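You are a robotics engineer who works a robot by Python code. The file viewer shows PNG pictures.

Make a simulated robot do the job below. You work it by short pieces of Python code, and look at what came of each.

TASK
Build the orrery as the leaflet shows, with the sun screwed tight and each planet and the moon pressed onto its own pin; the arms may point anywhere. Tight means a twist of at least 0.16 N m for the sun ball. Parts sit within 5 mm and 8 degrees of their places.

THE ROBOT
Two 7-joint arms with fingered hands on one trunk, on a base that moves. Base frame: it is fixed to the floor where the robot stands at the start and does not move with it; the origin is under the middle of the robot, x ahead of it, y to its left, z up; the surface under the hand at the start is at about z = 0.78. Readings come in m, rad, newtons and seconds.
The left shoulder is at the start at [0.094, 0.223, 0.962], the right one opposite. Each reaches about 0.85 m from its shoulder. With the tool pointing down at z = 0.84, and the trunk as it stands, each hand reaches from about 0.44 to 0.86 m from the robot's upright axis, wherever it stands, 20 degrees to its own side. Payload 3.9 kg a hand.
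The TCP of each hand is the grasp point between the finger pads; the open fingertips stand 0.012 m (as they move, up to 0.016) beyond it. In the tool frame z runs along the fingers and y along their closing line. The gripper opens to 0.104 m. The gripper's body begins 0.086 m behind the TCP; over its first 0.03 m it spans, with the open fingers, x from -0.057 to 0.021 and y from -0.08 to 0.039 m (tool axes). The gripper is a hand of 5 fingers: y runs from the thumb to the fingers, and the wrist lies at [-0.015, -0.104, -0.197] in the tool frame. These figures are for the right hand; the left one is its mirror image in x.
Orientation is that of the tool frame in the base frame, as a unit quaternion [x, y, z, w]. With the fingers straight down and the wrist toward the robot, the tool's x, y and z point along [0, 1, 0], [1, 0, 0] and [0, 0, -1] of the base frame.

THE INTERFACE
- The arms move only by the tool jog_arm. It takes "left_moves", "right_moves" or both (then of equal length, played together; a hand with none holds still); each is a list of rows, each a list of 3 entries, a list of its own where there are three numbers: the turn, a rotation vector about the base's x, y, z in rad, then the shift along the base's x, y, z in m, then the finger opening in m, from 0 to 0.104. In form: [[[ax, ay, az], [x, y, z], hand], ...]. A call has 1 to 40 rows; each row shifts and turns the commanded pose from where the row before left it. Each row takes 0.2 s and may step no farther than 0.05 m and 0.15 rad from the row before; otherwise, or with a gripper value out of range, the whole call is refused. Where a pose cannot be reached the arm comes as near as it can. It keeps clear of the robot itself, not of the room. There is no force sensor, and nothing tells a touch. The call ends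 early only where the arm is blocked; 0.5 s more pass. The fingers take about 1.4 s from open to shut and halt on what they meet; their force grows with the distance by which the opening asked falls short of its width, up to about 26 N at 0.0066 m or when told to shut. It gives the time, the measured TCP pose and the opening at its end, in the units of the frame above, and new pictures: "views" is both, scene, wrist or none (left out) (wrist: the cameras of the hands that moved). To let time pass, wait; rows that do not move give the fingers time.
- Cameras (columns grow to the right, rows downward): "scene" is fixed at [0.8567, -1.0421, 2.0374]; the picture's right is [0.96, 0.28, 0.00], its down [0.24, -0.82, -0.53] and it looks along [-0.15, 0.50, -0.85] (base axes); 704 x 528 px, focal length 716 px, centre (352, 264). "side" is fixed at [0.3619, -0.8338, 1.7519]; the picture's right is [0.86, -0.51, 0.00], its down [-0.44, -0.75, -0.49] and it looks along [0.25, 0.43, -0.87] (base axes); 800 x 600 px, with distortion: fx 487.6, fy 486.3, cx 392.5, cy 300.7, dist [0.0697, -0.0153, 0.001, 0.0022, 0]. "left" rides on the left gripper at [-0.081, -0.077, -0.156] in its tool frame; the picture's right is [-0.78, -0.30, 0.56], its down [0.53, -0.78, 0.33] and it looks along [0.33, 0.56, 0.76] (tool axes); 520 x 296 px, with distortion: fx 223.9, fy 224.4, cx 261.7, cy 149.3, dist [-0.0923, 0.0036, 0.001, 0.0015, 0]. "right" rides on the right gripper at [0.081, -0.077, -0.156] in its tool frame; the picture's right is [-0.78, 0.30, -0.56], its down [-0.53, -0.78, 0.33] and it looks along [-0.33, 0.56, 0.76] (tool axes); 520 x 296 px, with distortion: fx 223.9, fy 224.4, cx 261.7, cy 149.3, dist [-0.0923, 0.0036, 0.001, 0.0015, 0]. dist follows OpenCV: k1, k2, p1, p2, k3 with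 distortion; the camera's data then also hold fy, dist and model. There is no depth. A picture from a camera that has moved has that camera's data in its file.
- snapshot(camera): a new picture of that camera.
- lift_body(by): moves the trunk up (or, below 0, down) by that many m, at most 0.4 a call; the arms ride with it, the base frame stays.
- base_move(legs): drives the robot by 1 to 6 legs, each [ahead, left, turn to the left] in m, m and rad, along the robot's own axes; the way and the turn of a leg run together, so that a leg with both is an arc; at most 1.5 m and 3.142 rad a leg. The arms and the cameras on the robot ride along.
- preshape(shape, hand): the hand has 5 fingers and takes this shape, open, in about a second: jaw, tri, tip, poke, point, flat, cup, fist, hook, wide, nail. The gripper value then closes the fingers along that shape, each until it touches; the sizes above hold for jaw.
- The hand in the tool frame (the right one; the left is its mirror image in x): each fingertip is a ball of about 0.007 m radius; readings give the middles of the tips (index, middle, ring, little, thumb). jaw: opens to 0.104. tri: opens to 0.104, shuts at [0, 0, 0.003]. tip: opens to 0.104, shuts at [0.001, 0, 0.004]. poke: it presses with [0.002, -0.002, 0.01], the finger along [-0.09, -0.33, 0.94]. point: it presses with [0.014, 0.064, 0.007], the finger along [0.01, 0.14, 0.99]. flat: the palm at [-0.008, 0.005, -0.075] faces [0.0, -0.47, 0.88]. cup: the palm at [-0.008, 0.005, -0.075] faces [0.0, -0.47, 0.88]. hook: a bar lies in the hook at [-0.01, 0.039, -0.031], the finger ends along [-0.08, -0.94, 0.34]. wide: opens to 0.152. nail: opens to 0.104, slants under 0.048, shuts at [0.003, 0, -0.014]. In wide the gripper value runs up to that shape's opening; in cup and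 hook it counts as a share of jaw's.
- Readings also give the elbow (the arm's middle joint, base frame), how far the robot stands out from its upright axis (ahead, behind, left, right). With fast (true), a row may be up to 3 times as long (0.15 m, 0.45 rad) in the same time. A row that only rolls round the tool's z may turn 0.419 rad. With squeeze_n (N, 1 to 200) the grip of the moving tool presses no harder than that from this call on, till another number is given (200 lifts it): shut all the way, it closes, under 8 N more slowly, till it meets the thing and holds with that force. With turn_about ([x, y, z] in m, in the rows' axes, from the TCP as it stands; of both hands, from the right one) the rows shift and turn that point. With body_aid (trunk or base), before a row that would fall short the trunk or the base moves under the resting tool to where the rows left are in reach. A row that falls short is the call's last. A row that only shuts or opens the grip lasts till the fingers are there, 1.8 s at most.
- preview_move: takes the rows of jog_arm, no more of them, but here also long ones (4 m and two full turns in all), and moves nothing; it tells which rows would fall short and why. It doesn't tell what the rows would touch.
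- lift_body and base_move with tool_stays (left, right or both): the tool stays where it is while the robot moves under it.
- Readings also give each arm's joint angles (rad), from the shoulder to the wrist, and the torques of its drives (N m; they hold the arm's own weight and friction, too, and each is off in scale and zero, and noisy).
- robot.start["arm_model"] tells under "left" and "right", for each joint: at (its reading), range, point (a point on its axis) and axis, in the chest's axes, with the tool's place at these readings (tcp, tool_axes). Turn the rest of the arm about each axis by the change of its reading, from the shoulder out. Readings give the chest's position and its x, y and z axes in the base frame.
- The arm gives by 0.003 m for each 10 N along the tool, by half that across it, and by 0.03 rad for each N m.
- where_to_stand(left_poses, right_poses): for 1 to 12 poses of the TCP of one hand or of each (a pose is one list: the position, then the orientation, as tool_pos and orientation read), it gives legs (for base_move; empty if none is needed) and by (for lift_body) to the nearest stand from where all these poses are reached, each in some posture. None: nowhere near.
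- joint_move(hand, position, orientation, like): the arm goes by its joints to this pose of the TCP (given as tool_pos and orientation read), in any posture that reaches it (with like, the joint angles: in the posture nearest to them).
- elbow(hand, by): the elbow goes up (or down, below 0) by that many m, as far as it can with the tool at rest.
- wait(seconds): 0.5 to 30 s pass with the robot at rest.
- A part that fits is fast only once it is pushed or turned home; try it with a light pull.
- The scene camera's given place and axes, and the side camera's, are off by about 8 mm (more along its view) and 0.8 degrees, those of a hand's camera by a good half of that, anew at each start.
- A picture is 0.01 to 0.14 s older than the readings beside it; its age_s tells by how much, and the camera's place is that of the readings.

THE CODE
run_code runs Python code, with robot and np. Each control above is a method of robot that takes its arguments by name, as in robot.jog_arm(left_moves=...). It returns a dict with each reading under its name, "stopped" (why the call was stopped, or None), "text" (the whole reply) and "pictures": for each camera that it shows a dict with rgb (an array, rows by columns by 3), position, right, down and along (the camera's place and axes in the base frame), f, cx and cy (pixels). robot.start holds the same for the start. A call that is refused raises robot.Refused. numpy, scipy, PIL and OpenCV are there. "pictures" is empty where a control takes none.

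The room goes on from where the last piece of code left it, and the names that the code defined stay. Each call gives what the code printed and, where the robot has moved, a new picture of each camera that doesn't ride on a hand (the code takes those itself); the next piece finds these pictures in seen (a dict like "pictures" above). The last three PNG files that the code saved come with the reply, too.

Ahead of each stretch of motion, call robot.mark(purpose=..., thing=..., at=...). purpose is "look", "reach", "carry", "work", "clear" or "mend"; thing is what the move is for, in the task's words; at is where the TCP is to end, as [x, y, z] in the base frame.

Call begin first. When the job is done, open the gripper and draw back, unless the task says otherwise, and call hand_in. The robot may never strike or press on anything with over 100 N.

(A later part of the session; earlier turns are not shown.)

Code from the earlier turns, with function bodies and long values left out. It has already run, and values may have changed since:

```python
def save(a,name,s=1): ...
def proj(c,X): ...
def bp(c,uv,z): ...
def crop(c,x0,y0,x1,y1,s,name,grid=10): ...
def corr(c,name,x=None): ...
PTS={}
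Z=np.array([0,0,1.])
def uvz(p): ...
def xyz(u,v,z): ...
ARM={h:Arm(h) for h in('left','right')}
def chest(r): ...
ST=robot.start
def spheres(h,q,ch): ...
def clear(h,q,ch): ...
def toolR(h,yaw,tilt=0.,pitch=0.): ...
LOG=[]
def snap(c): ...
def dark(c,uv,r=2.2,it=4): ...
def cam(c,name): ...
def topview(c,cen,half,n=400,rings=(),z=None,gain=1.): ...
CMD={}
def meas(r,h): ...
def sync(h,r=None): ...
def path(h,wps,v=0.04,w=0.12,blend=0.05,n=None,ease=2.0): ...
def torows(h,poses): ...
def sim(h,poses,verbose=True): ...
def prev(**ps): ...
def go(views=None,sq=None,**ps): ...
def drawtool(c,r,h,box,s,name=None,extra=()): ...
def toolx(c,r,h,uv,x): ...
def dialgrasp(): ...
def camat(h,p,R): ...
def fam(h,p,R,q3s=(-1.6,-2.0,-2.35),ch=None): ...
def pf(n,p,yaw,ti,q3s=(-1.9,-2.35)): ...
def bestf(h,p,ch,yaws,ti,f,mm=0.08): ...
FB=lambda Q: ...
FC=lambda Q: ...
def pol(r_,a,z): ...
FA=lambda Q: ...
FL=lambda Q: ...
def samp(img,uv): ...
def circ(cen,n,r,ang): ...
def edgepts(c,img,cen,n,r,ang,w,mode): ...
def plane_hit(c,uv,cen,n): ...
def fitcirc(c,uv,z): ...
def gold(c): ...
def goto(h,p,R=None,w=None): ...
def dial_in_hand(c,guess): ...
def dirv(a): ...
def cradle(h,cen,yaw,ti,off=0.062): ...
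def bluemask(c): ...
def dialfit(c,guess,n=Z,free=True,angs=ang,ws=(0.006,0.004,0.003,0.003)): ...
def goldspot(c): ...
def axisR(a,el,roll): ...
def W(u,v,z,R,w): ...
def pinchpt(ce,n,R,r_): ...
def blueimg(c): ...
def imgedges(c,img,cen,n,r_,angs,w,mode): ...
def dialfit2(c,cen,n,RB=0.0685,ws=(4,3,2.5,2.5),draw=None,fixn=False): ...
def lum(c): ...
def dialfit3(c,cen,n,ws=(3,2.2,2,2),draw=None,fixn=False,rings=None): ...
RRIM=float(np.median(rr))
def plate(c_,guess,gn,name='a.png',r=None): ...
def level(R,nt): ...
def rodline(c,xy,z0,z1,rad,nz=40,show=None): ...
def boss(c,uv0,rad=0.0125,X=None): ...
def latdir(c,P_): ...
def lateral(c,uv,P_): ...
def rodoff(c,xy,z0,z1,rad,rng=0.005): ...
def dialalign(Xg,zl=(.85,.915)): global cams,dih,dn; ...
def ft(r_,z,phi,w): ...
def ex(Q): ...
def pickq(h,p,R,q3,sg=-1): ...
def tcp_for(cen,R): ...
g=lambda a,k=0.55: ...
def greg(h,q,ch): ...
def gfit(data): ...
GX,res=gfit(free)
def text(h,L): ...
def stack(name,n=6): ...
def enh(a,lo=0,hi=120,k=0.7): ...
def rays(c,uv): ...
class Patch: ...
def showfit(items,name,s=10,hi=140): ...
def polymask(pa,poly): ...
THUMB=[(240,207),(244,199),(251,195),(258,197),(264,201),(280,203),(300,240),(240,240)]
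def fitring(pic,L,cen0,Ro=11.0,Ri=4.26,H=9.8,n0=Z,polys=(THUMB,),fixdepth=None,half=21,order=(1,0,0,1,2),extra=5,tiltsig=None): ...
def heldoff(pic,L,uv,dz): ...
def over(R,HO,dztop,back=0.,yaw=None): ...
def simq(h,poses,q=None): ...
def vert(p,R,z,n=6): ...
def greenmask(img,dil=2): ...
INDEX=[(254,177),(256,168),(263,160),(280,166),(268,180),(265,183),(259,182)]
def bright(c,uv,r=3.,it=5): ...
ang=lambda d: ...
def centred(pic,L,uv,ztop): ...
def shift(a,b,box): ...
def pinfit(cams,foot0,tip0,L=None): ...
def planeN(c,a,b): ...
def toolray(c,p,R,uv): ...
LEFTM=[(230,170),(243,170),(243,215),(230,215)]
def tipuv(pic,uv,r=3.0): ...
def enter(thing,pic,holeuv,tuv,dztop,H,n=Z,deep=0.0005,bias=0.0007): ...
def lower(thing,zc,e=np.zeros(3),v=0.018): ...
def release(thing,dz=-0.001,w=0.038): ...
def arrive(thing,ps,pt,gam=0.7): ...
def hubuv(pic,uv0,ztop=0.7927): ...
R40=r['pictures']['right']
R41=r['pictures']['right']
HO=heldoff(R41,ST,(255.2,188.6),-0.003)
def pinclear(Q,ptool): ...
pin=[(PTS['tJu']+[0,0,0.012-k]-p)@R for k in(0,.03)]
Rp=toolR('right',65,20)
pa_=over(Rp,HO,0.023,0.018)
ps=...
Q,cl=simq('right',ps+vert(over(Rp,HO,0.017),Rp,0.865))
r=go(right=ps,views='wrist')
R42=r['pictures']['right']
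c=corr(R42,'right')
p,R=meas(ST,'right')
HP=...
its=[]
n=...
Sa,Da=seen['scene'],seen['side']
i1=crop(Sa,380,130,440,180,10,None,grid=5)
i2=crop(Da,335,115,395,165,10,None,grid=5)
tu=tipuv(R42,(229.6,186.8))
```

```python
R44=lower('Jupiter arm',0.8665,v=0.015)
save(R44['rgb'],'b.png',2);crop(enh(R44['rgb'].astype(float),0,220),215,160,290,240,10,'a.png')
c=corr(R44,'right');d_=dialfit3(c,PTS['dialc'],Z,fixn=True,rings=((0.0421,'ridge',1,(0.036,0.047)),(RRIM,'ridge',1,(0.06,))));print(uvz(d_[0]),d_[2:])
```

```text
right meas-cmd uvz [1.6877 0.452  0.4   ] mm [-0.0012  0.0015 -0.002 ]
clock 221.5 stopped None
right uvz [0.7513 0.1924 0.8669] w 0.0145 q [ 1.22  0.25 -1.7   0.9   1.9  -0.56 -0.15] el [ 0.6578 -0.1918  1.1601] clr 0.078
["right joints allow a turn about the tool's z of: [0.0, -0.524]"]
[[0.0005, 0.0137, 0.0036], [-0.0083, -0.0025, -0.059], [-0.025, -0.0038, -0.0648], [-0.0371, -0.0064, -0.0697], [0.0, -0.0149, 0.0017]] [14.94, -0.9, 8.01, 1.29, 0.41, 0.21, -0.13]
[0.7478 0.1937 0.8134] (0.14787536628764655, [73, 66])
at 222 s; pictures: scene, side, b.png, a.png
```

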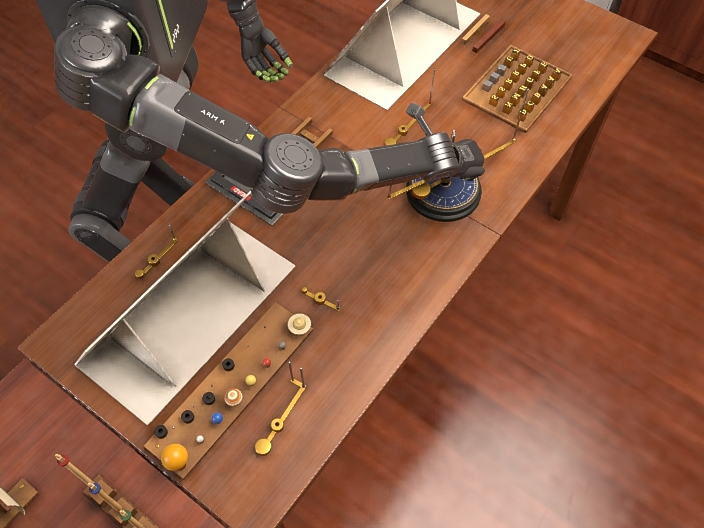

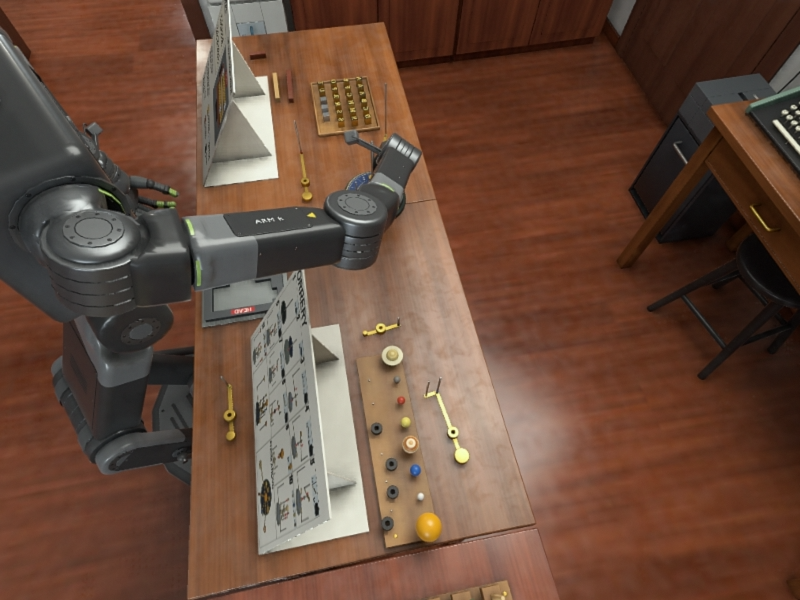

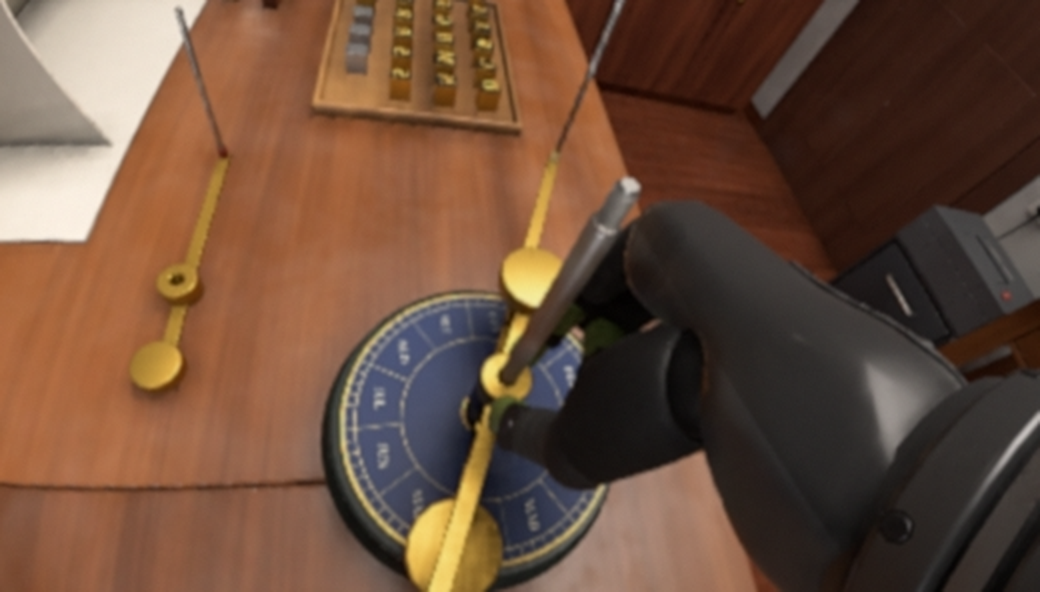

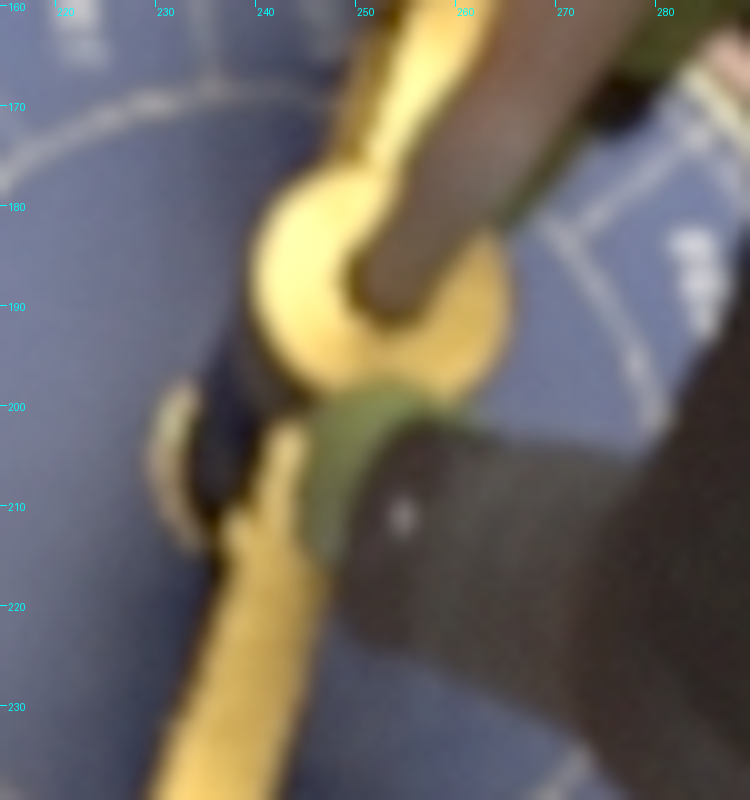

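```python
PINS={'Sa':pol(0.187,68,0.985),'Ju':pol(0.142,245,0.987)}
def pinsclear(poses,Q):
    out=[]
    for (p,R,w),q in zip(poses,Q):
        C,r_=spheres('right',q,chest(ST));ex_=np.array([[0,.027,.003],[0,-.027,.003],[0,.034,-.015],[0,-.036,-.016],[0,.042,-.035],[-.009,.004,-.029],[-.025,.02,-.04],[-.04,0,-.04]])
        C=np.vstack([C,p+ex_@R.T]);r_=np.r_[r_,np.full(len(ex_),.011)]
        out.append(min((np.sqrt(((C[:,:2]-t[:2])**2).sum(1)+np.maximum(C[:,2]-t[2],0)**2)-r_).min() for t in PINS.values()))
    return np.array(out)
p0=CMD['right'][0]+[0,0,-0.002]
for yg in (110,120,135):
    Rg=toolR('right',yg,20);pg=tcp_for(PTS['s3'],Rg);pg[2]=0.8035
    ps=path('right',[(p0+0.012*dirv(-25)+[0,0,0.035],None,0.040),(xyz(0.79,0.10,0.99),toolR('right',72,20),None),(xyz(0.74,-0.18,0.99),toolR('right',yg-22,20),None),(pg+xyz(0.004,0.01,.06),Rg,0.036),(pg+[0,0,.008],None,None)],v=0.042,w=0.13,blend=0.05)+[(pg,Rg,0.036)]
    Q,cl=simq('right',ps);print(yg,len(ps),cl.min(),np.abs(Q[:,5]).min(),Q[-1].round(2),pinsclear(ps,Q).min())
```

```text
110 20 0.05175053917291399 0.5829735084322857 [ 0.86  1.33 -1.71  1.26  2.41 -1.17 -1.87] 0.06521736516688253
120 20 0.05482224021965778 0.5829718820908992 [ 0.87  1.29 -1.69  1.25  2.3  -1.25 -1.92] 0.06521654826090706
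135 20 0.05918694485466142 0.5829708951607492 [ 0.9   1.24 -1.68  1.27  2.13 -1.35 -2.  ] 0.06521605254459976
at 222 s; pictures: none, as the robot has not moved
```

```python
p0,R45=release('Jupiter arm',-0.002)
Rg=toolR('right',120,20);pg=tcp_for(PTS['s3'],Rg);pg[2]=0.8040
ps=path('right',[(p0+0.012*dirv(-25)+[0,0,0.035],None,0.040),(xyz(0.79,0.10,0.99),toolR('right',72,20),None),(xyz(0.74,-0.18,0.99),toolR('right',98,20),None),(pg+xyz(0.004,0.01,.06),Rg,0.036),(pg+[0,0,.008],None,None)],v=0.042,w=0.13,blend=0.05)+[(pg,Rg,0.036)]
R46=arrive('third spacer',ps,PTS['s3'],0.6)
```

```text
right meas-cmd uvz [1.3716 0.4432 0.1   ] mm [-0.0029  0.0012  0.0009]
clock 223.2 stopped None
right uvz [0.751  0.1924 0.8646] w 0.0378 q [ 1.22  0.24 -1.7   0.89  1.9  -0.56 -0.15] el [ 0.6573 -0.1914  1.156 ] clr 0.076
["right joints allow a turn about the tool's z of: [0.0, -0.524]"]
21 cl 0.055 minq6 0.58 [ 0.87  1.29 -1.68  1.25  2.29 -1.25 -1.92]
right meas-cmd uvz [-1.3432 -1.3239  0.3   ] mm [-0.0015  0.0015 -0.0051]
clock 228.1 stopped None
right uvz [ 0.6515 -0.3955  0.8043] w 0.0344 q [ 0.9   1.3  -1.73  1.27  2.3  -1.24 -1.91] el [ 0.5809 -0.5166  1.2032] clr 0.057
["right joints allow a turn about the tool's z of: [1.047, -1.571]"]
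[6.76, 6.93, 6.77, 0.35, 0.49, -0.28, -0.05] [-0.16  0.37 -0.63  0.56 -0.32  0.17 -0.02]
at 228 s; pictures: scene, side, a.png, b.png
```

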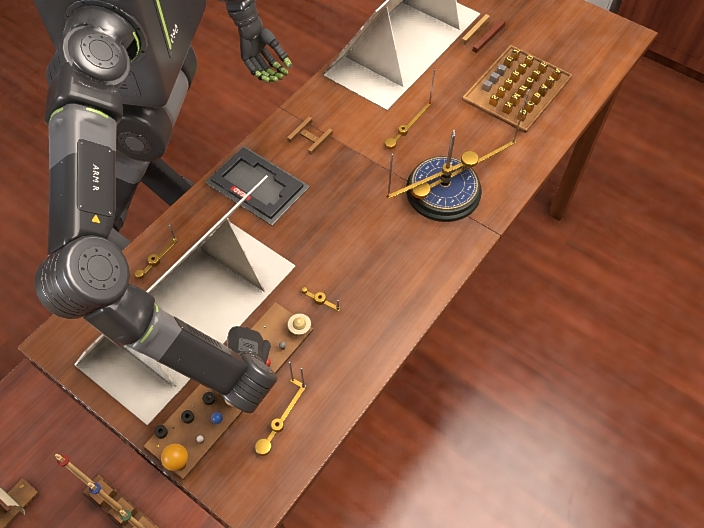

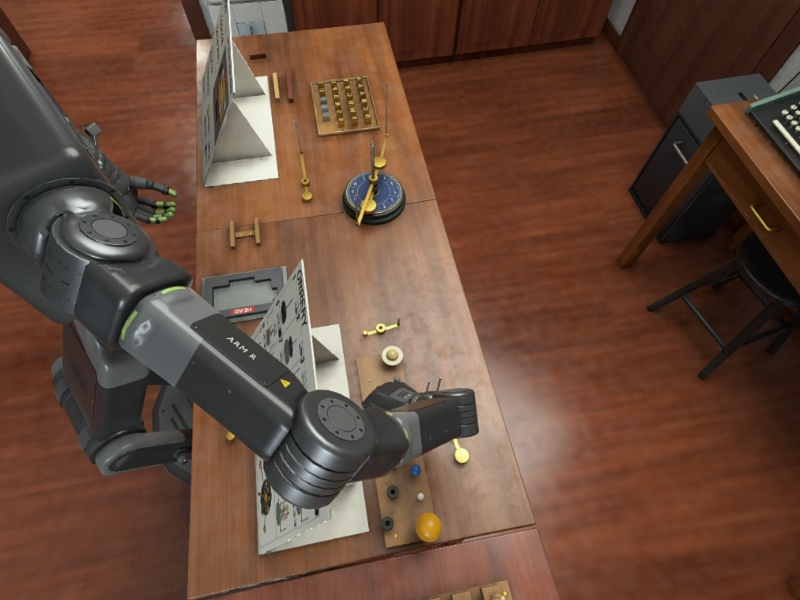

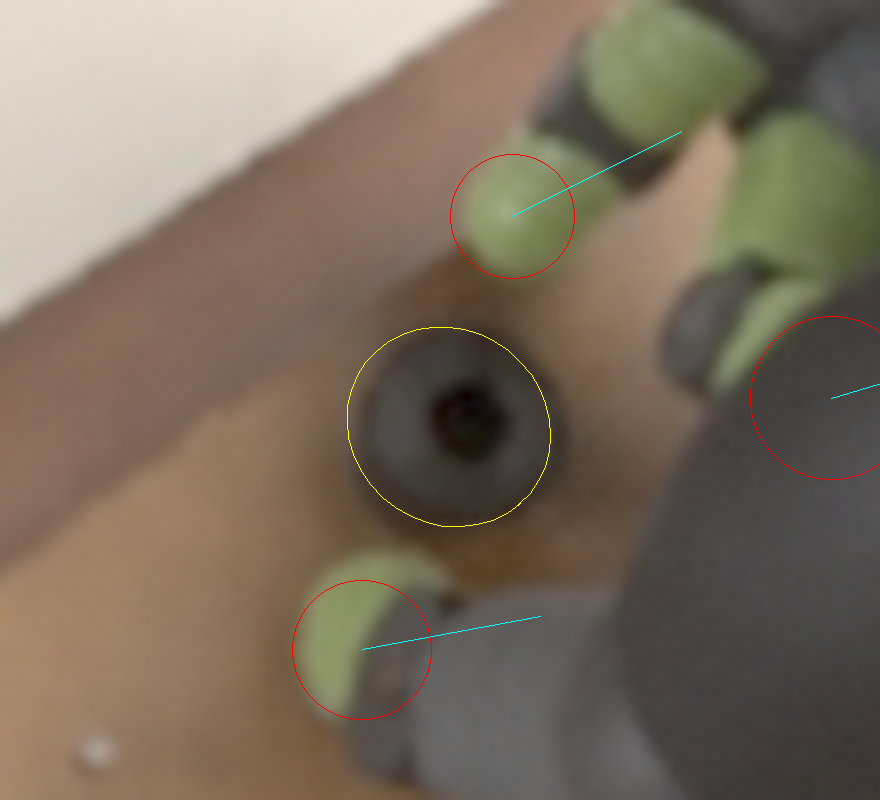

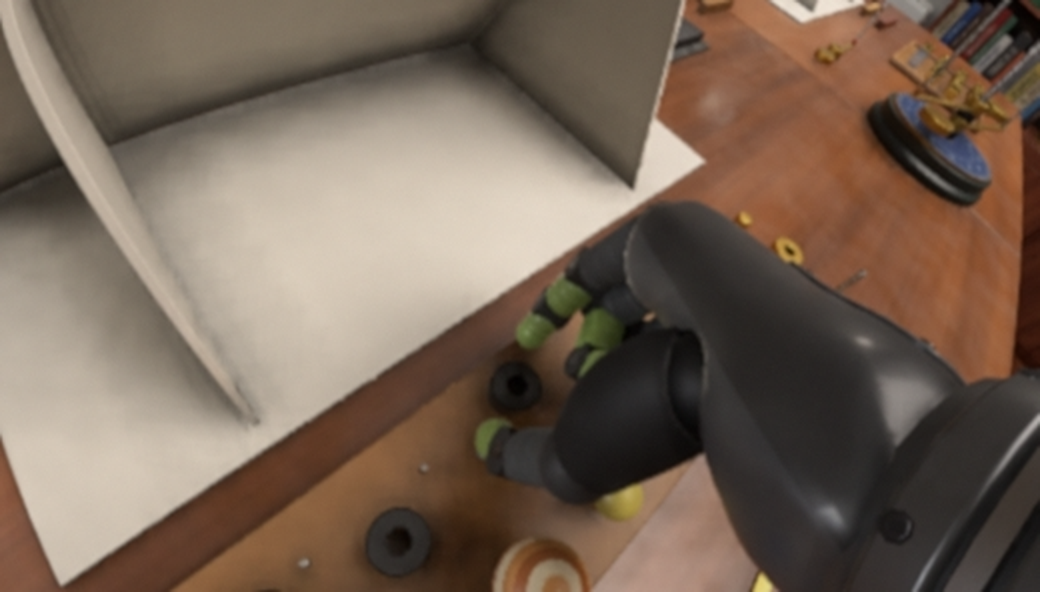

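```python
def pinch(thing,pic,uv0,ztop,zc,sq,r_=5.5,uv=None):
    uv=dark(pic,uv0,r_) if uv is None else uv;print(uv);assert np.linalg.norm(np.array(uv)-uv0)<1.3
    e=centred(pic,ST,uv,ztop);print(uvz(e)*1000);Rc=CMD['right'][1]
    p1=CMD['right'][0]+e;p1[2]=zc
    robot.mark(purpose='reach',thing=thing,at=p1.tolist())
    r=go(right=[(p1,Rc,0.032),(p1,Rc,0.030),(p1,Rc,0.0)],views='wrist',sq=sq)
    new=r['pictures']['right'];print(ST['right_fingertips'],(text('right',ST)-res[-1]).round(2))
    save(np.hstack([np.array(crop(enh(x['rgb'].astype(float),0,150),225,150,290,230,7,None)) for x in (pic,new)]),'a.png');return new
R47=pinch('third spacer',R46,(258.0,192.2),0.7991,0.8022,8)
```

```text
[258.1437 192.031 ]
[ 2.4014 -0.3013  0.    ]
right meas-cmd uvz [ 1.1399  1.9288 -0.2   ] mm [-0.0015  0.0015 -0.0051]
clock 230.3 stopped None
right uvz [ 0.6564 -0.3925  0.802 ] w 0.0214 q [ 0.9   1.28 -1.72  1.25  2.3  -1.24 -1.91] el [ 0.5794 -0.5125  1.2008] clr 0.057
["right joints allow a turn about the tool's z of: [1.047, -1.571]"]
[[0.0001, 0.0142, 0.0034], [-0.008, -0.0034, -0.0581], [-0.0252, -0.0055, -0.0649], [-0.0374, -0.0063, -0.069], [0.0002, -0.0156, 0.0013]] [-0.39 -0.62 -0.78  0.11 -0.34  0.31 -0.1 ]
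at 230 s; pictures: scene, side, a.png
```

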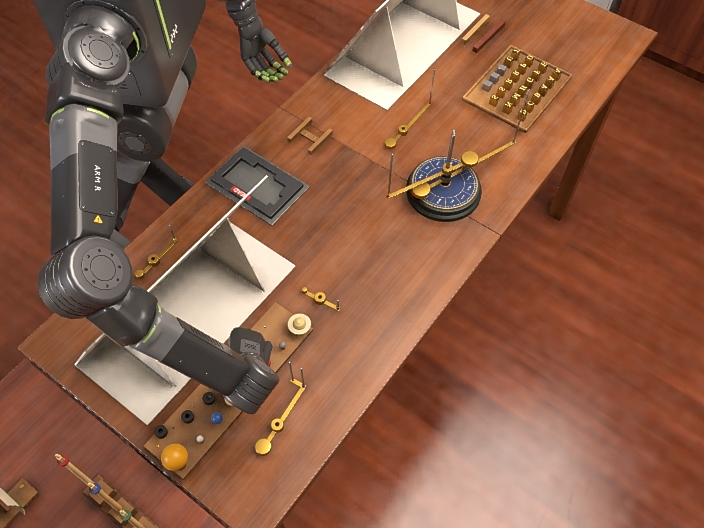

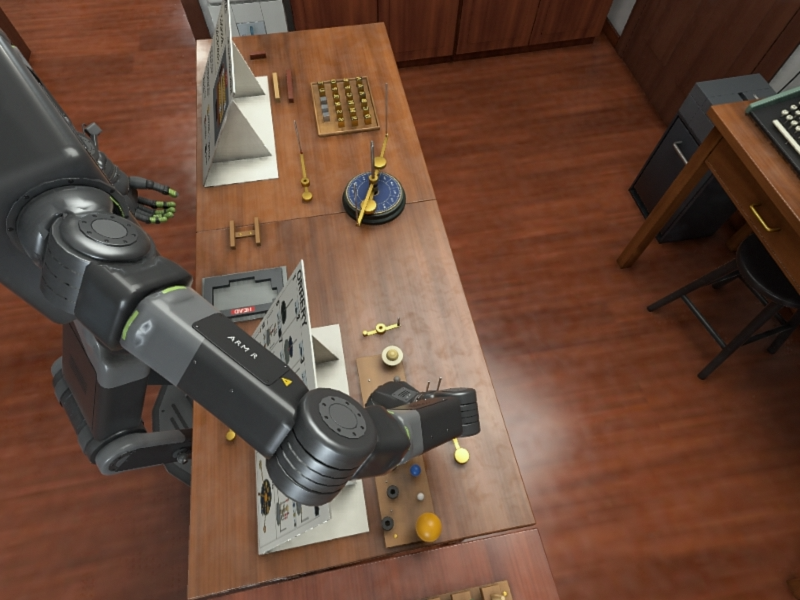

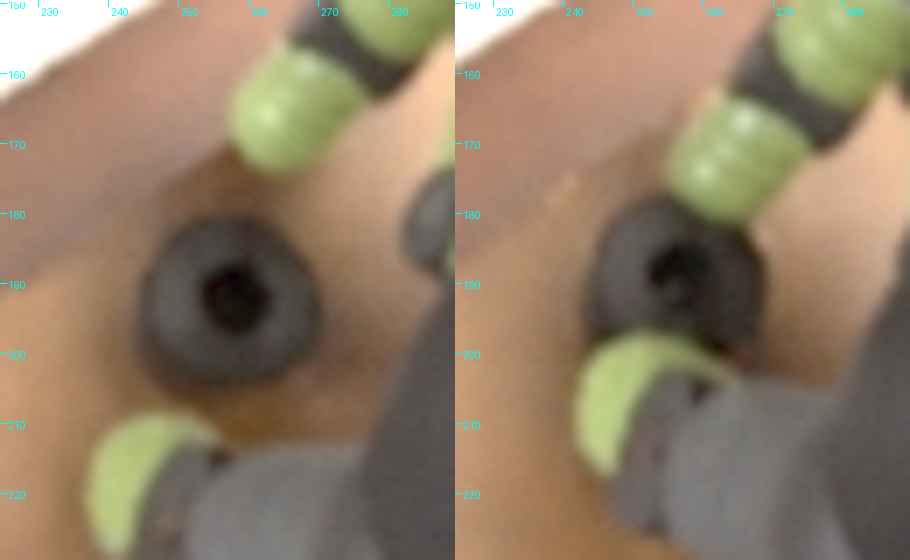

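```python
HO0=np.array([0.0002,0.0022,0.0042])
def carry_spacer(thing,yaw0,tilt=20,yawp=65,HO=HO0,up=0.017):
    global Rp
    Rp=toolR('right',yawp,tilt);pa_=over(Rp,HO,up,0.018);p0=CMD['right'][0]
    ps=[(p0+[0,0,0.005],CMD['right'][1],0)]
    ps+=path('right',[(p0+[0,0,0.03],None,None),(p0+xyz(0.008,0.012,0.09),None,None),(xyz(0.74,-0.16,1.02),toolR('right',yawp+(yaw0-yawp)*.55,tilt),None),(xyz(0.775,0.11,1.02),toolR('right',yawp+6,tilt),None),(pa_,Rp,None)],v=0.04,w=0.12,blend=0.06)
    Q,cl=simq('right',ps);pc=pinsclear(ps,Q).min();print(len(ps),cl.min(),np.abs(Q[:,5]).min(),Q[-1].round(2),pc);assert cl.min()>.015 and pc>.015
    robot.mark(purpose='carry',thing=thing,at=pa_.tolist())
    r=go(right=ps,views='wrist');pic=r['pictures']['right'];c=corr(pic,'right')
    print(proj(c,[PTS['ptop']]),ST['right_fingertips'])
    crop(enh(pic['rgb'].astype(float),0,230),200,160,290,250,10,'a.png')
    p,R=meas(ST,'right');ce,n,it=fitring(pic,ST,p+R@HO,polys=(THUMB,INDEX,LEFTM),fixdepth=50);showfit([it],'b.png',hi=200)
    tu=tipuv(pic,proj(c,PTS['ptop'])[0]);print('tip px',tu)
    return pic,proj(c,ce)[0],n,tu
R48,hu,n,tu=carry_spacer('third spacer',120)
```

```text
20 0.05877217255958695 0.7081674563108165 [ 1.45  0.36 -1.69  1.11  1.88 -0.71  0.05] 0.07037828724031896
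right meas-cmd uvz [ 2.2557  2.4928 -0.7783] mm [ 0.0005  0.0034 -0.004 ]
clock 234.9 stopped None
right uvz [0.7662 0.1864 0.9963] w 0.0206 q [ 1.45  0.36 -1.69  1.11  1.87 -0.7   0.06] el [ 0.6809 -0.221   1.2349] clr 0.145
["right joints allow a turn about the tool's z of: [1.745, -0.698]"]
[[231.6657 188.9254]] [[0.0004, 0.0168, 0.0027], [-0.008, -0.0034, -0.0581], [-0.0252, -0.0055, -0.0649], [-0.0374, -0.0063, -0.069], [0.0002, -0.0156, 0.0013]]
top [0.7663 0.1874 0.9919] tool [-1.24  0.94  4.21] tilt deg uv [-0.8  1.6] n tool [ 0.367  0.018 -0.93 ] px [257.5  189.27] rms 8.13
tip px [231.9382 188.0877]
at 235 s; pictures: scene, side, a.png, b.png
```

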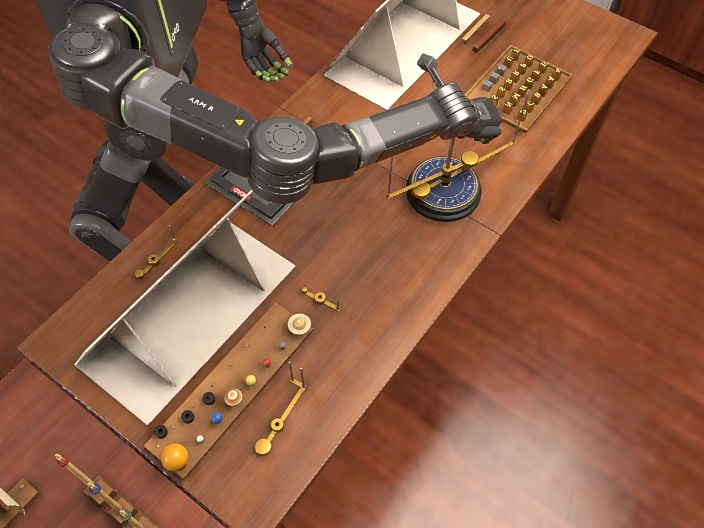

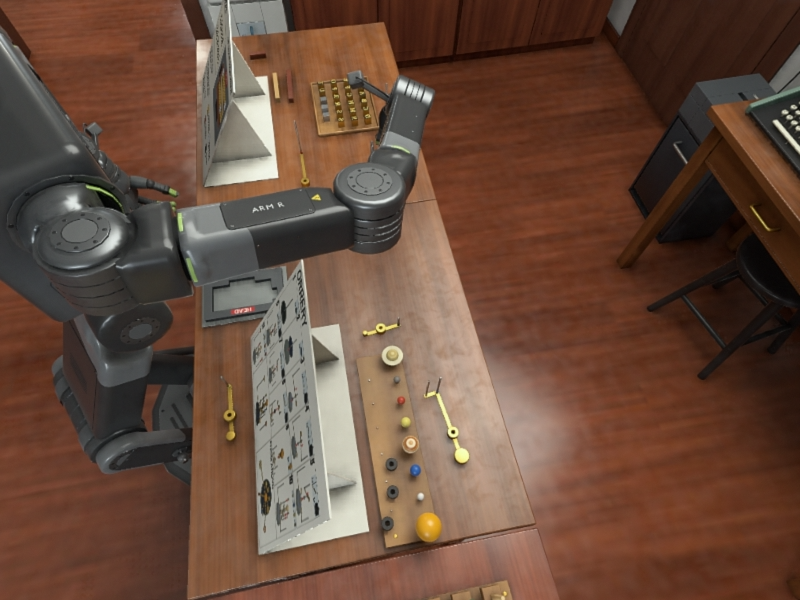

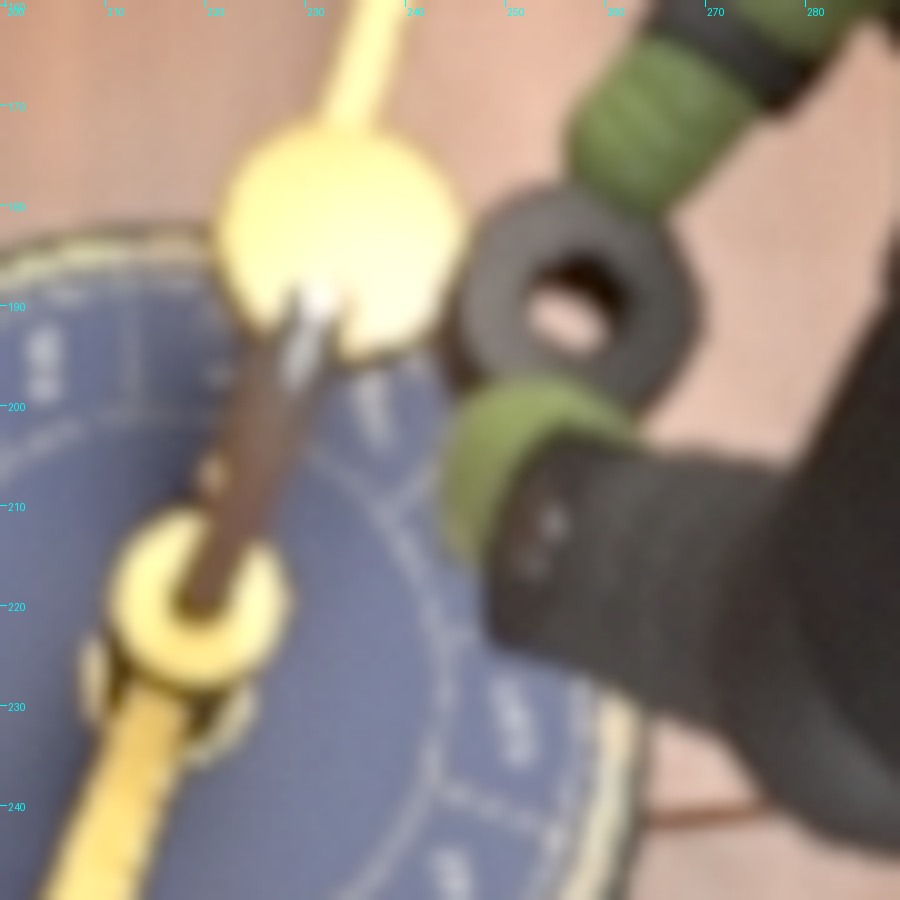

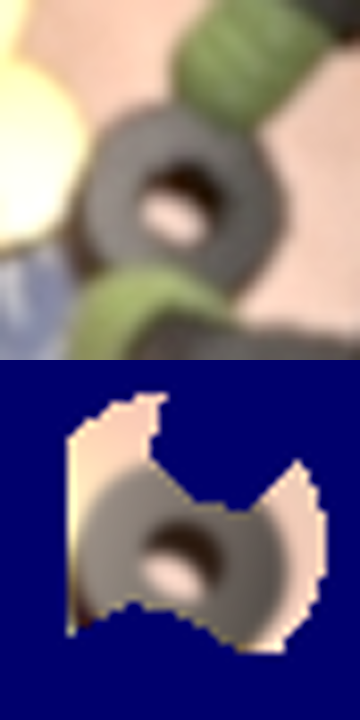

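```python
def tipview(pic,uv,name='c.png'):
    x0,y0=int(uv[0])-9,int(uv[1])-9;a=pic['rgb'].astype(float)
    d=np.clip(255+2.5*(a[...,2]-a[...,0]),0,255).astype(np.uint8);b=pic['rgb'][...,2]
    ims=[np.array(crop(x,x0,y0,x0+19,y0+22,24,None,grid=2)) for x in (pic['rgb'],np.dstack([d]*3),np.dstack([b]*3))];save(np.hstack(ims),name)
tipview(R48,(231,189))
c=corr(R48,'right')
for z0,z1,rad in((0.88,0.92,0.004),(0.92,0.958,0.004)):
    o=rodoff(c,PTS['ptop'],z0,z1,rad);print(z0,z1,o[0],o[1],uvz(o[2]))
print(uvz(bp(c,(231.1,189.5),0.9762)))
```

```text
0.88 0.92 -0.00019999999999999966 0.0032 [-0.9121  0.4099  0.    ]
0.92 0.958 -0.0028 0.0038000000000000004 [-0.9121  0.4099  0.    ]
[0.7465 0.1937 0.9762]
at 235 s; pictures: c.png
```

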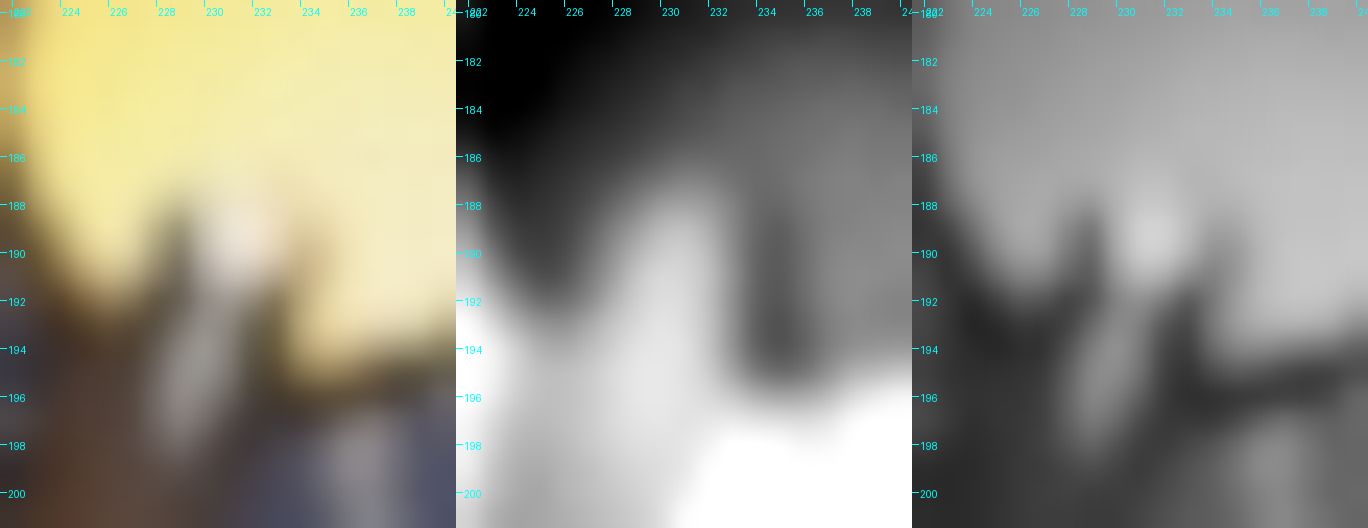

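```python
R49=enter('third spacer',R48,hu,(231.25,189.4),-0.0036,0.010)
```

```text
tip [0.7467 0.1938 0.9762] top [0.7661 0.1871 0.9927] step [-19.1297   7.3023  -0.    ] dz -0.016999999999999904 gap 0.00649999999999995
right meas-cmd uvz [ 0.6286  1.0344 -1.6783] mm [ 0.0007  0.0014 -0.0023]
clock 237.4 stopped None
right uvz [0.7454 0.1922 0.9784] w 0.02 q [ 1.44  0.36 -1.72  1.17  1.8  -0.65  0.14] el [ 0.6827 -0.2196  1.2285] clr 0.141
["right joints allow a turn about the tool's z of: [1.92, -0.873]"]
[[-0.0003, 0.0161, 0.0039], [-0.008, -0.0034, -0.0581], [-0.0252, -0.0055, -0.0649], [-0.0374, -0.0063, -0.069], [-0.0006, -0.0151, 0.0016]] [16.02, -0.22, 9.87, 0.97, 0.32, 0.55, -0.06]
at 237 s; pictures: scene, side, a.png
```

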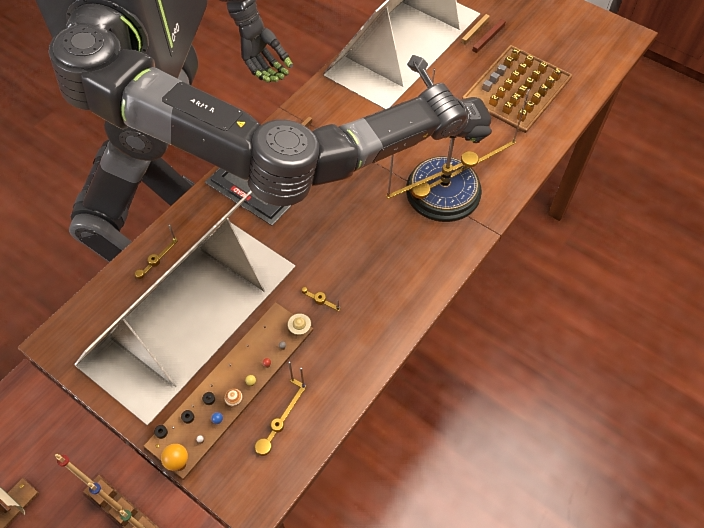

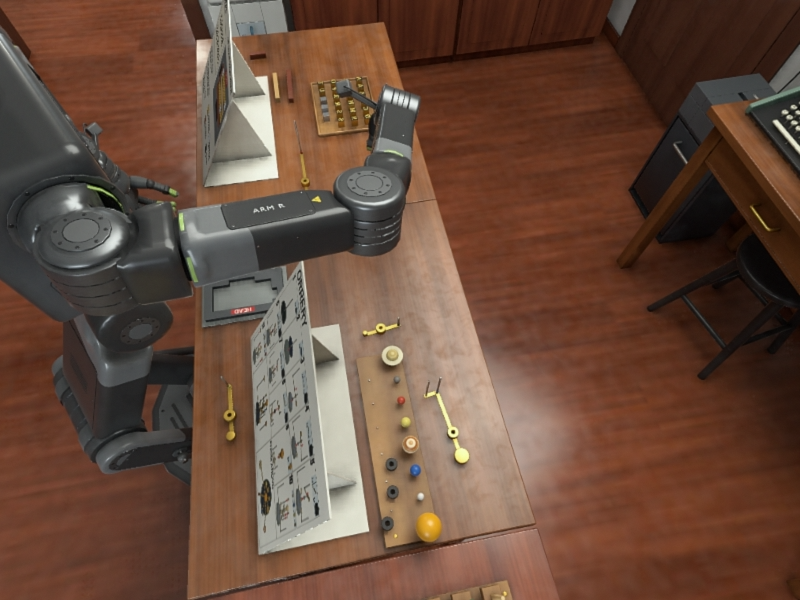

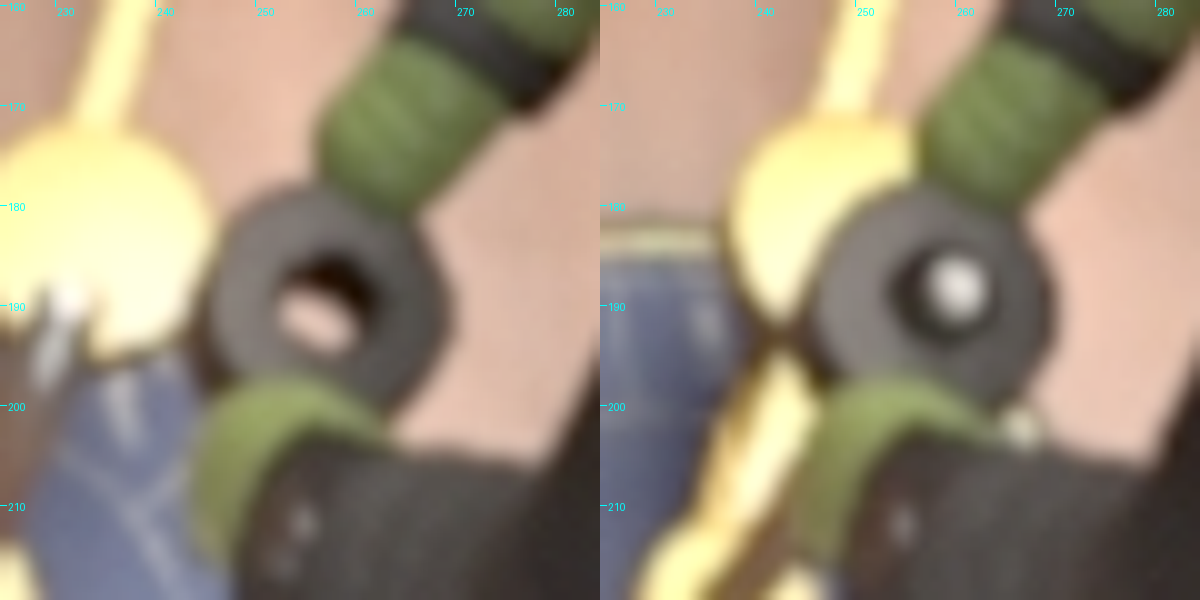

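```python
def centre_err(pic,tuv,huv,dztop,above=0.001):
    c=corr(pic,'right');p,R=meas(ST,'right');zt=p[2]+dztop
    e=bp(c,tuv,zt+above)-bp(c,huv,zt);e[2]=0;print('e',uvz(e)*1000);return e
e=centre_err(R49,(260.3,188.3),(257.5,189.3),-0.0036,0.0014)
def lower(thing,zc,e=np.zeros(3),v=0.018):
    Rc=CMD['right'][1];p0=CMD['right'][0]+e;pz=p0.copy();pz[2]=zc
    zs=([0.] if np.linalg.norm(e)>.001 else [])+[-.002,-.006,-.011];zs=[z for z in zs if p0[2]+z>zc+.003];z=p0[2]+(zs[-1] if zs else 0)
    n=int(np.ceil((z-zc-.003)/v));zz=[p0[2]+a for a in zs]+(list(np.linspace(z,zc+.003,n+1)[1:]) if n>0 else [])+[zc]
    ps=[(np.r_[p0[:2],a],Rc,0) for a in zz]
    robot.mark(purpose='carry',thing=thing,at=pz.tolist())
    r=go(right=ps,views='wrist');print(ST['right_fingertips'],ST['right_joint torques']);pic=r['pictures']['right']
    save(pic['rgb'],'b.png',2);crop(enh(pic['rgb'].astype(float),0,220),215,160,290,240,10,'a.png')
    d_=dialfit3(corr(pic,'right'),PTS['dialc'],Z,fixn=True,rings=((0.0421,'ridge',1,(0.036,0.047)),(RRIM,'ridge',1,(0.06,))));print('dial',uvz(d_[0]),d_[2:]);return pic
R50=lower('third spacer',0.8775,e)
```

```text
e [2.1243 0.2847 0.    ]
right meas-cmd uvz [-0.1119  1.0413 -2.    ] mm [ 0.0027  0.0013 -0.0026]
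clock 239.9 stopped None
right uvz [0.7468 0.1925 0.8755] w 0.0212 q [ 1.23  0.27 -1.68  0.95  1.84 -0.57 -0.08] el [ 0.6613 -0.1997  1.1612] clr 0.082
["right joints allow a turn about the tool's z of: [0.0, -0.524]"]
[[0.0016, 0.016, 0.0033], [-0.008, -0.0034, -0.0581], [-0.0253, -0.0055, -0.0658], [-0.037, -0.0053, -0.0717], [-0.0006, -0.0151, 0.0016]] [14.43, -0.38, 7.76, 0.72, 0.16, 0.24, -0.16]
dial [0.7482 0.1939 0.8124] (0.13592542884119097, [72, 70])
at 240 s; pictures: scene, side, b.png, a.png
```

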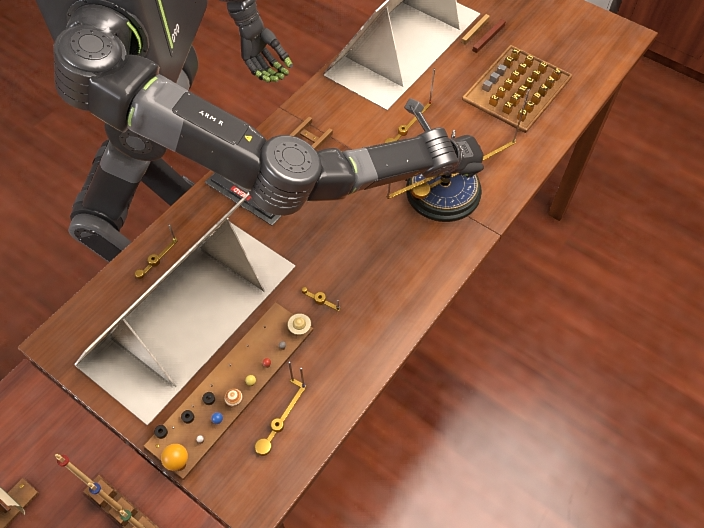

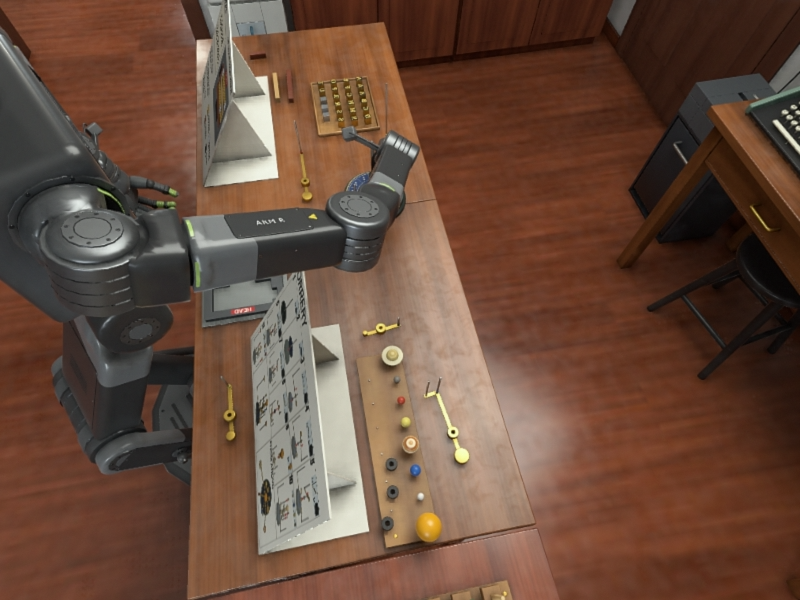

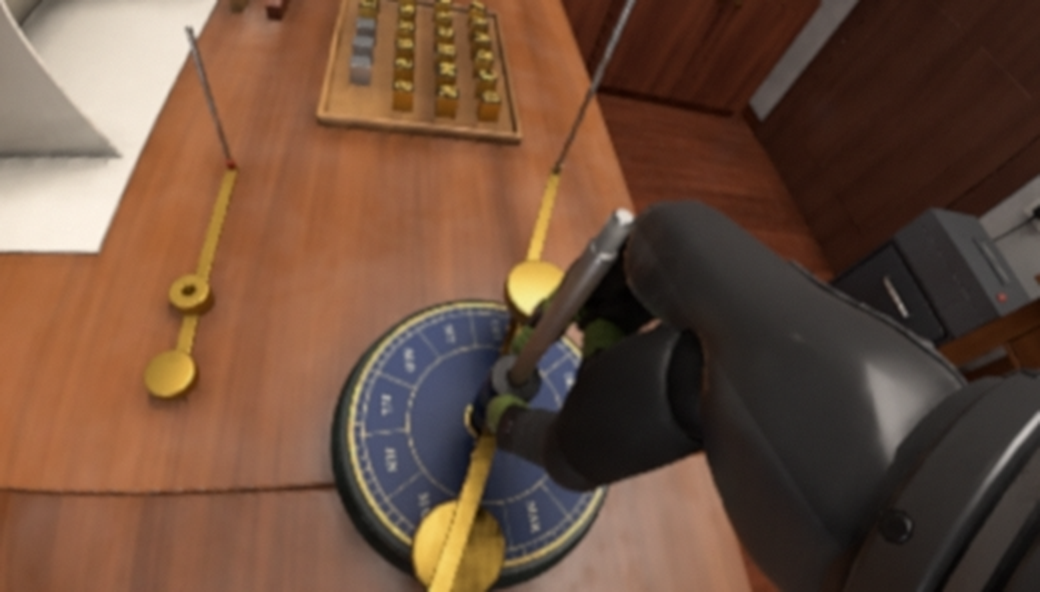

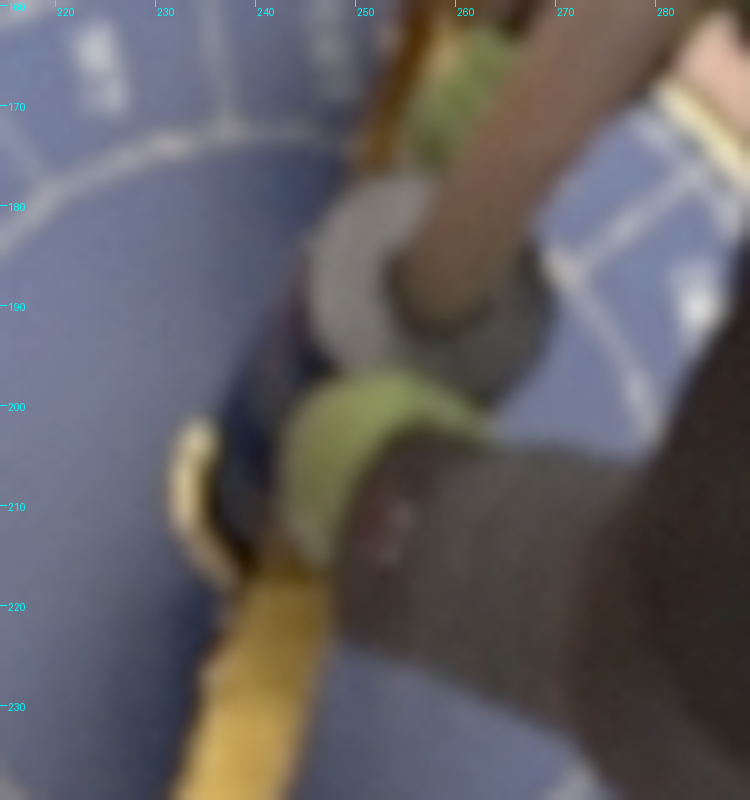

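```python
S4,D4=snap('scene'),snap('side')
# pins as seen when the hand was away (hand picture R48/R50 and the map)
c=corr(R48,'right');print('Ju bar',ang(bp(c,(206.5,250),0.852)-PTS['ptop']))
c=corr(R50,'right');print('Sa foot',uvz(bp(c,(279,83),0.827)),ang(bp(c,(279,83),0.827)-PTS['ptop']))
PINS['post']=PTS['ptop'].copy()
def armclear(Q,pts):
    out=[]
    for q in Q:
        C,r_=spheres('right',q,chest(ST));out.append([(np.sqrt(((C[:,:2]-t[:2])**2).sum(1)+np.maximum(C[:,2]-t[2],0)**2)-r_).min() for t in pts])
    return np.array(out)
p0=CMD['right'][0].copy()
for tg in (0,6,10,14,18):
    Rg=toolR('right',90,tg);pg=tcp_for(PTS['hMa'],Rg);pg[2]=0.797
    ps=path('right',[(p0+0.006*dirv(-25)+[0,0,0.04],None,0.04),(np.r_[p0[:2],1.01],None,None),(xyz(0.60,0.27,1.01),toolR('right',85,tg),None),(pg+[0,0,.06],Rg,None),(pg,None,None)],v=0.04,w=0.13,blend=0.03)
    Q,cl=simq('right',ps);print(tg,len(ps),'minq6 %.2f cl %.3f'%(np.abs(Q[:,5]).min(),cl.min()),Q[-1].round(2),armclear(Q[-6:],[PINS['Ju'],PINS['post']]).min(0).round(3))
    for q3 in(-2.0,-2.3):
        q=pickq('right',pg,Rg,q3);print('    ',q.round(2),armclear([q],[PINS['Ju'],PINS['post']]).round(3),round(clear('right',q,chest(ST)),3))
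```

```text
Ju bar -116.4244216892098
Sa foot [0.8158 0.3756 0.827 ] 69.24481822399608
0 14 minq6 0.38 cl 0.067 [ 1.21 -0.14 -2.05  0.92  1.39 -0.38  0.18] [0.059 0.081]
     [ 1.18 -0.13 -1.98  0.92  1.35 -0.42  0.15] [[0.057 0.08 ]] 0.059
     [ 1.33 -0.22 -2.34  0.92  1.7  -0.23  0.18] [[0.065 0.08 ]] 0.105
6 14 minq6 0.46 cl 0.045 [ 1.14 -0.12 -1.89  0.84  1.62 -0.46 -0.15] [0.044 0.06 ]
     [ 1.18 -0.13 -1.99  0.83  1.73 -0.41 -0.17] [[0.044 0.059]] 0.058
     [ 1.28 -0.2  -2.26  0.83  2.15 -0.29 -0.3 ] [[0.05 0.06]] 0.091
10 14 minq6 0.53 cl 0.035 [ 1.09 -0.12 -1.78  0.77  1.72 -0.53 -0.32] [0.035 0.048]
     [ 1.17 -0.15 -1.99  0.76  1.98 -0.44 -0.37] [[0.036 0.048]] 0.057
     [ 1.27 -0.2  -2.26  0.76  2.45 -0.35 -0.56] [[0.041 0.05 ]] 0.088
14 14 minq6 0.59 cl 0.029 [ 1.06 -0.14 -1.7   0.68  1.82 -0.6  -0.46] [0.027 0.038]
     [ 1.16 -0.16 -1.99  0.68  2.2  -0.5  -0.56] [[0.028 0.038]] 0.056
     [ 1.24 -0.22 -2.27  0.68  2.66 -0.43 -0.74] [[0.033 0.041]] 0.082
18 14 minq6 0.59 cl 0.029 [ 1.03 -0.17 -1.62  0.57  1.9  -0.68 -0.59] [0.021 0.027]
     [ 1.14 -0.19 -1.99  0.57  2.38 -0.58 -0.7 ] [[0.022 0.028]] 0.055
     [ 1.21 -0.24 -2.27  0.57  2.8  -0.53 -0.85] [[0.026 0.031]] 0.077
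at 240 s; pictures: none, as the robot has not moved
```

```python
Rg=toolR('right',90,10);pg=tcp_for(PTS['hMa'],Rg);pg[2]=0.7985
def mk(p0): return path('right',[(p0+0.003*dirv(-25)+[0,0,0.04],None,0.04),(np.r_[p0[:2],1.015],None,None),(xyz(0.605,0.268,1.005),toolR('right',84,12),None),(pg+[0,0,.06],Rg,0.034),(pg+[0,0,.008],None,None)],v=0.04,w=0.13,blend=0.035)+[(pg,Rg,0.034)]
ps=mk(CMD['right'][0]);Q,cl=simq('right',ps)
for (p_,R_,_),a,b in zip(ps,armclear(Q,[PINS['Ju'],PINS['post']]),cl): print(uvz(p_).round(3),a.round(3),b.round(3))
p0,R51=release('third spacer',0)
R52=arrive('Mars arm',mk(p0),PTS['hMa'])
```

```text
[0.748 0.191 0.897] [0.064 0.003] 0.093
[0.749 0.191 0.932] [0.082 0.004] 0.112
[0.748 0.191 0.974] [0.088 0.024] 0.134
[0.741 0.195 1.004] [0.101 0.046] 0.147
[0.716 0.208 1.013] [0.108 0.051] 0.152
[0.682 0.227 1.01 ] [0.119 0.061] 0.154
[0.648 0.245 1.008] [0.138 0.085] 0.156
[0.617 0.261 1.002] [0.155 0.112] 0.147
[0.6   0.27  0.977] [0.148 0.113] 0.127
[0.593 0.274 0.94 ] [0.118 0.104] 0.123
[0.587 0.278 0.902] [0.09  0.093] 0.103
[0.581 0.281 0.862] [0.064 0.069] 0.077
[0.579 0.282 0.826] [0.044 0.053] 0.052
[0.579 0.282 0.806] [0.037 0.049] 0.04
[0.579 0.282 0.798] [0.035 0.048] 0.036
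right meas-cmd uvz [ 0.1288 -0.7868 -1.8   ] mm [ 0.0027  0.0013 -0.0026]
clock 241.6 stopped None
right uvz [0.7471 0.1907 0.8757] w 0.0376 q [ 1.23  0.27 -1.68  0.96  1.83 -0.56 -0.08] el [ 0.6589 -0.1987  1.1632] clr 0.082
["right joints allow a turn about the tool's z of: [0.0, -0.524]"]
15 cl 0.036 minq6 0.53 [ 1.1  -0.12 -1.79  0.77  1.72 -0.53 -0.31]
right meas-cmd uvz [ 0.9098 -0.2206 -0.1   ] mm [-0.0003 -0.0017 -0.0035]
clock 245.1 stopped None
right uvz [0.5799 0.2817 0.7984] w 0.0342 q [ 1.04 -0.11 -1.65  0.77  1.57 -0.58 -0.3 ] el [ 0.5806 -0.0996  1.1116] clr 0.023
["right joints allow a turn about the tool's z of: [0.0, 0.0]"]
[13.56, -3.63, 7.69, 2.24, 0.36, 0.6, -0.11] [-0.56  0.94  0.21 -0.09  0.06 -0.19 -0.14]
at 245 s; pictures: scene, side, a.png, b.png
```

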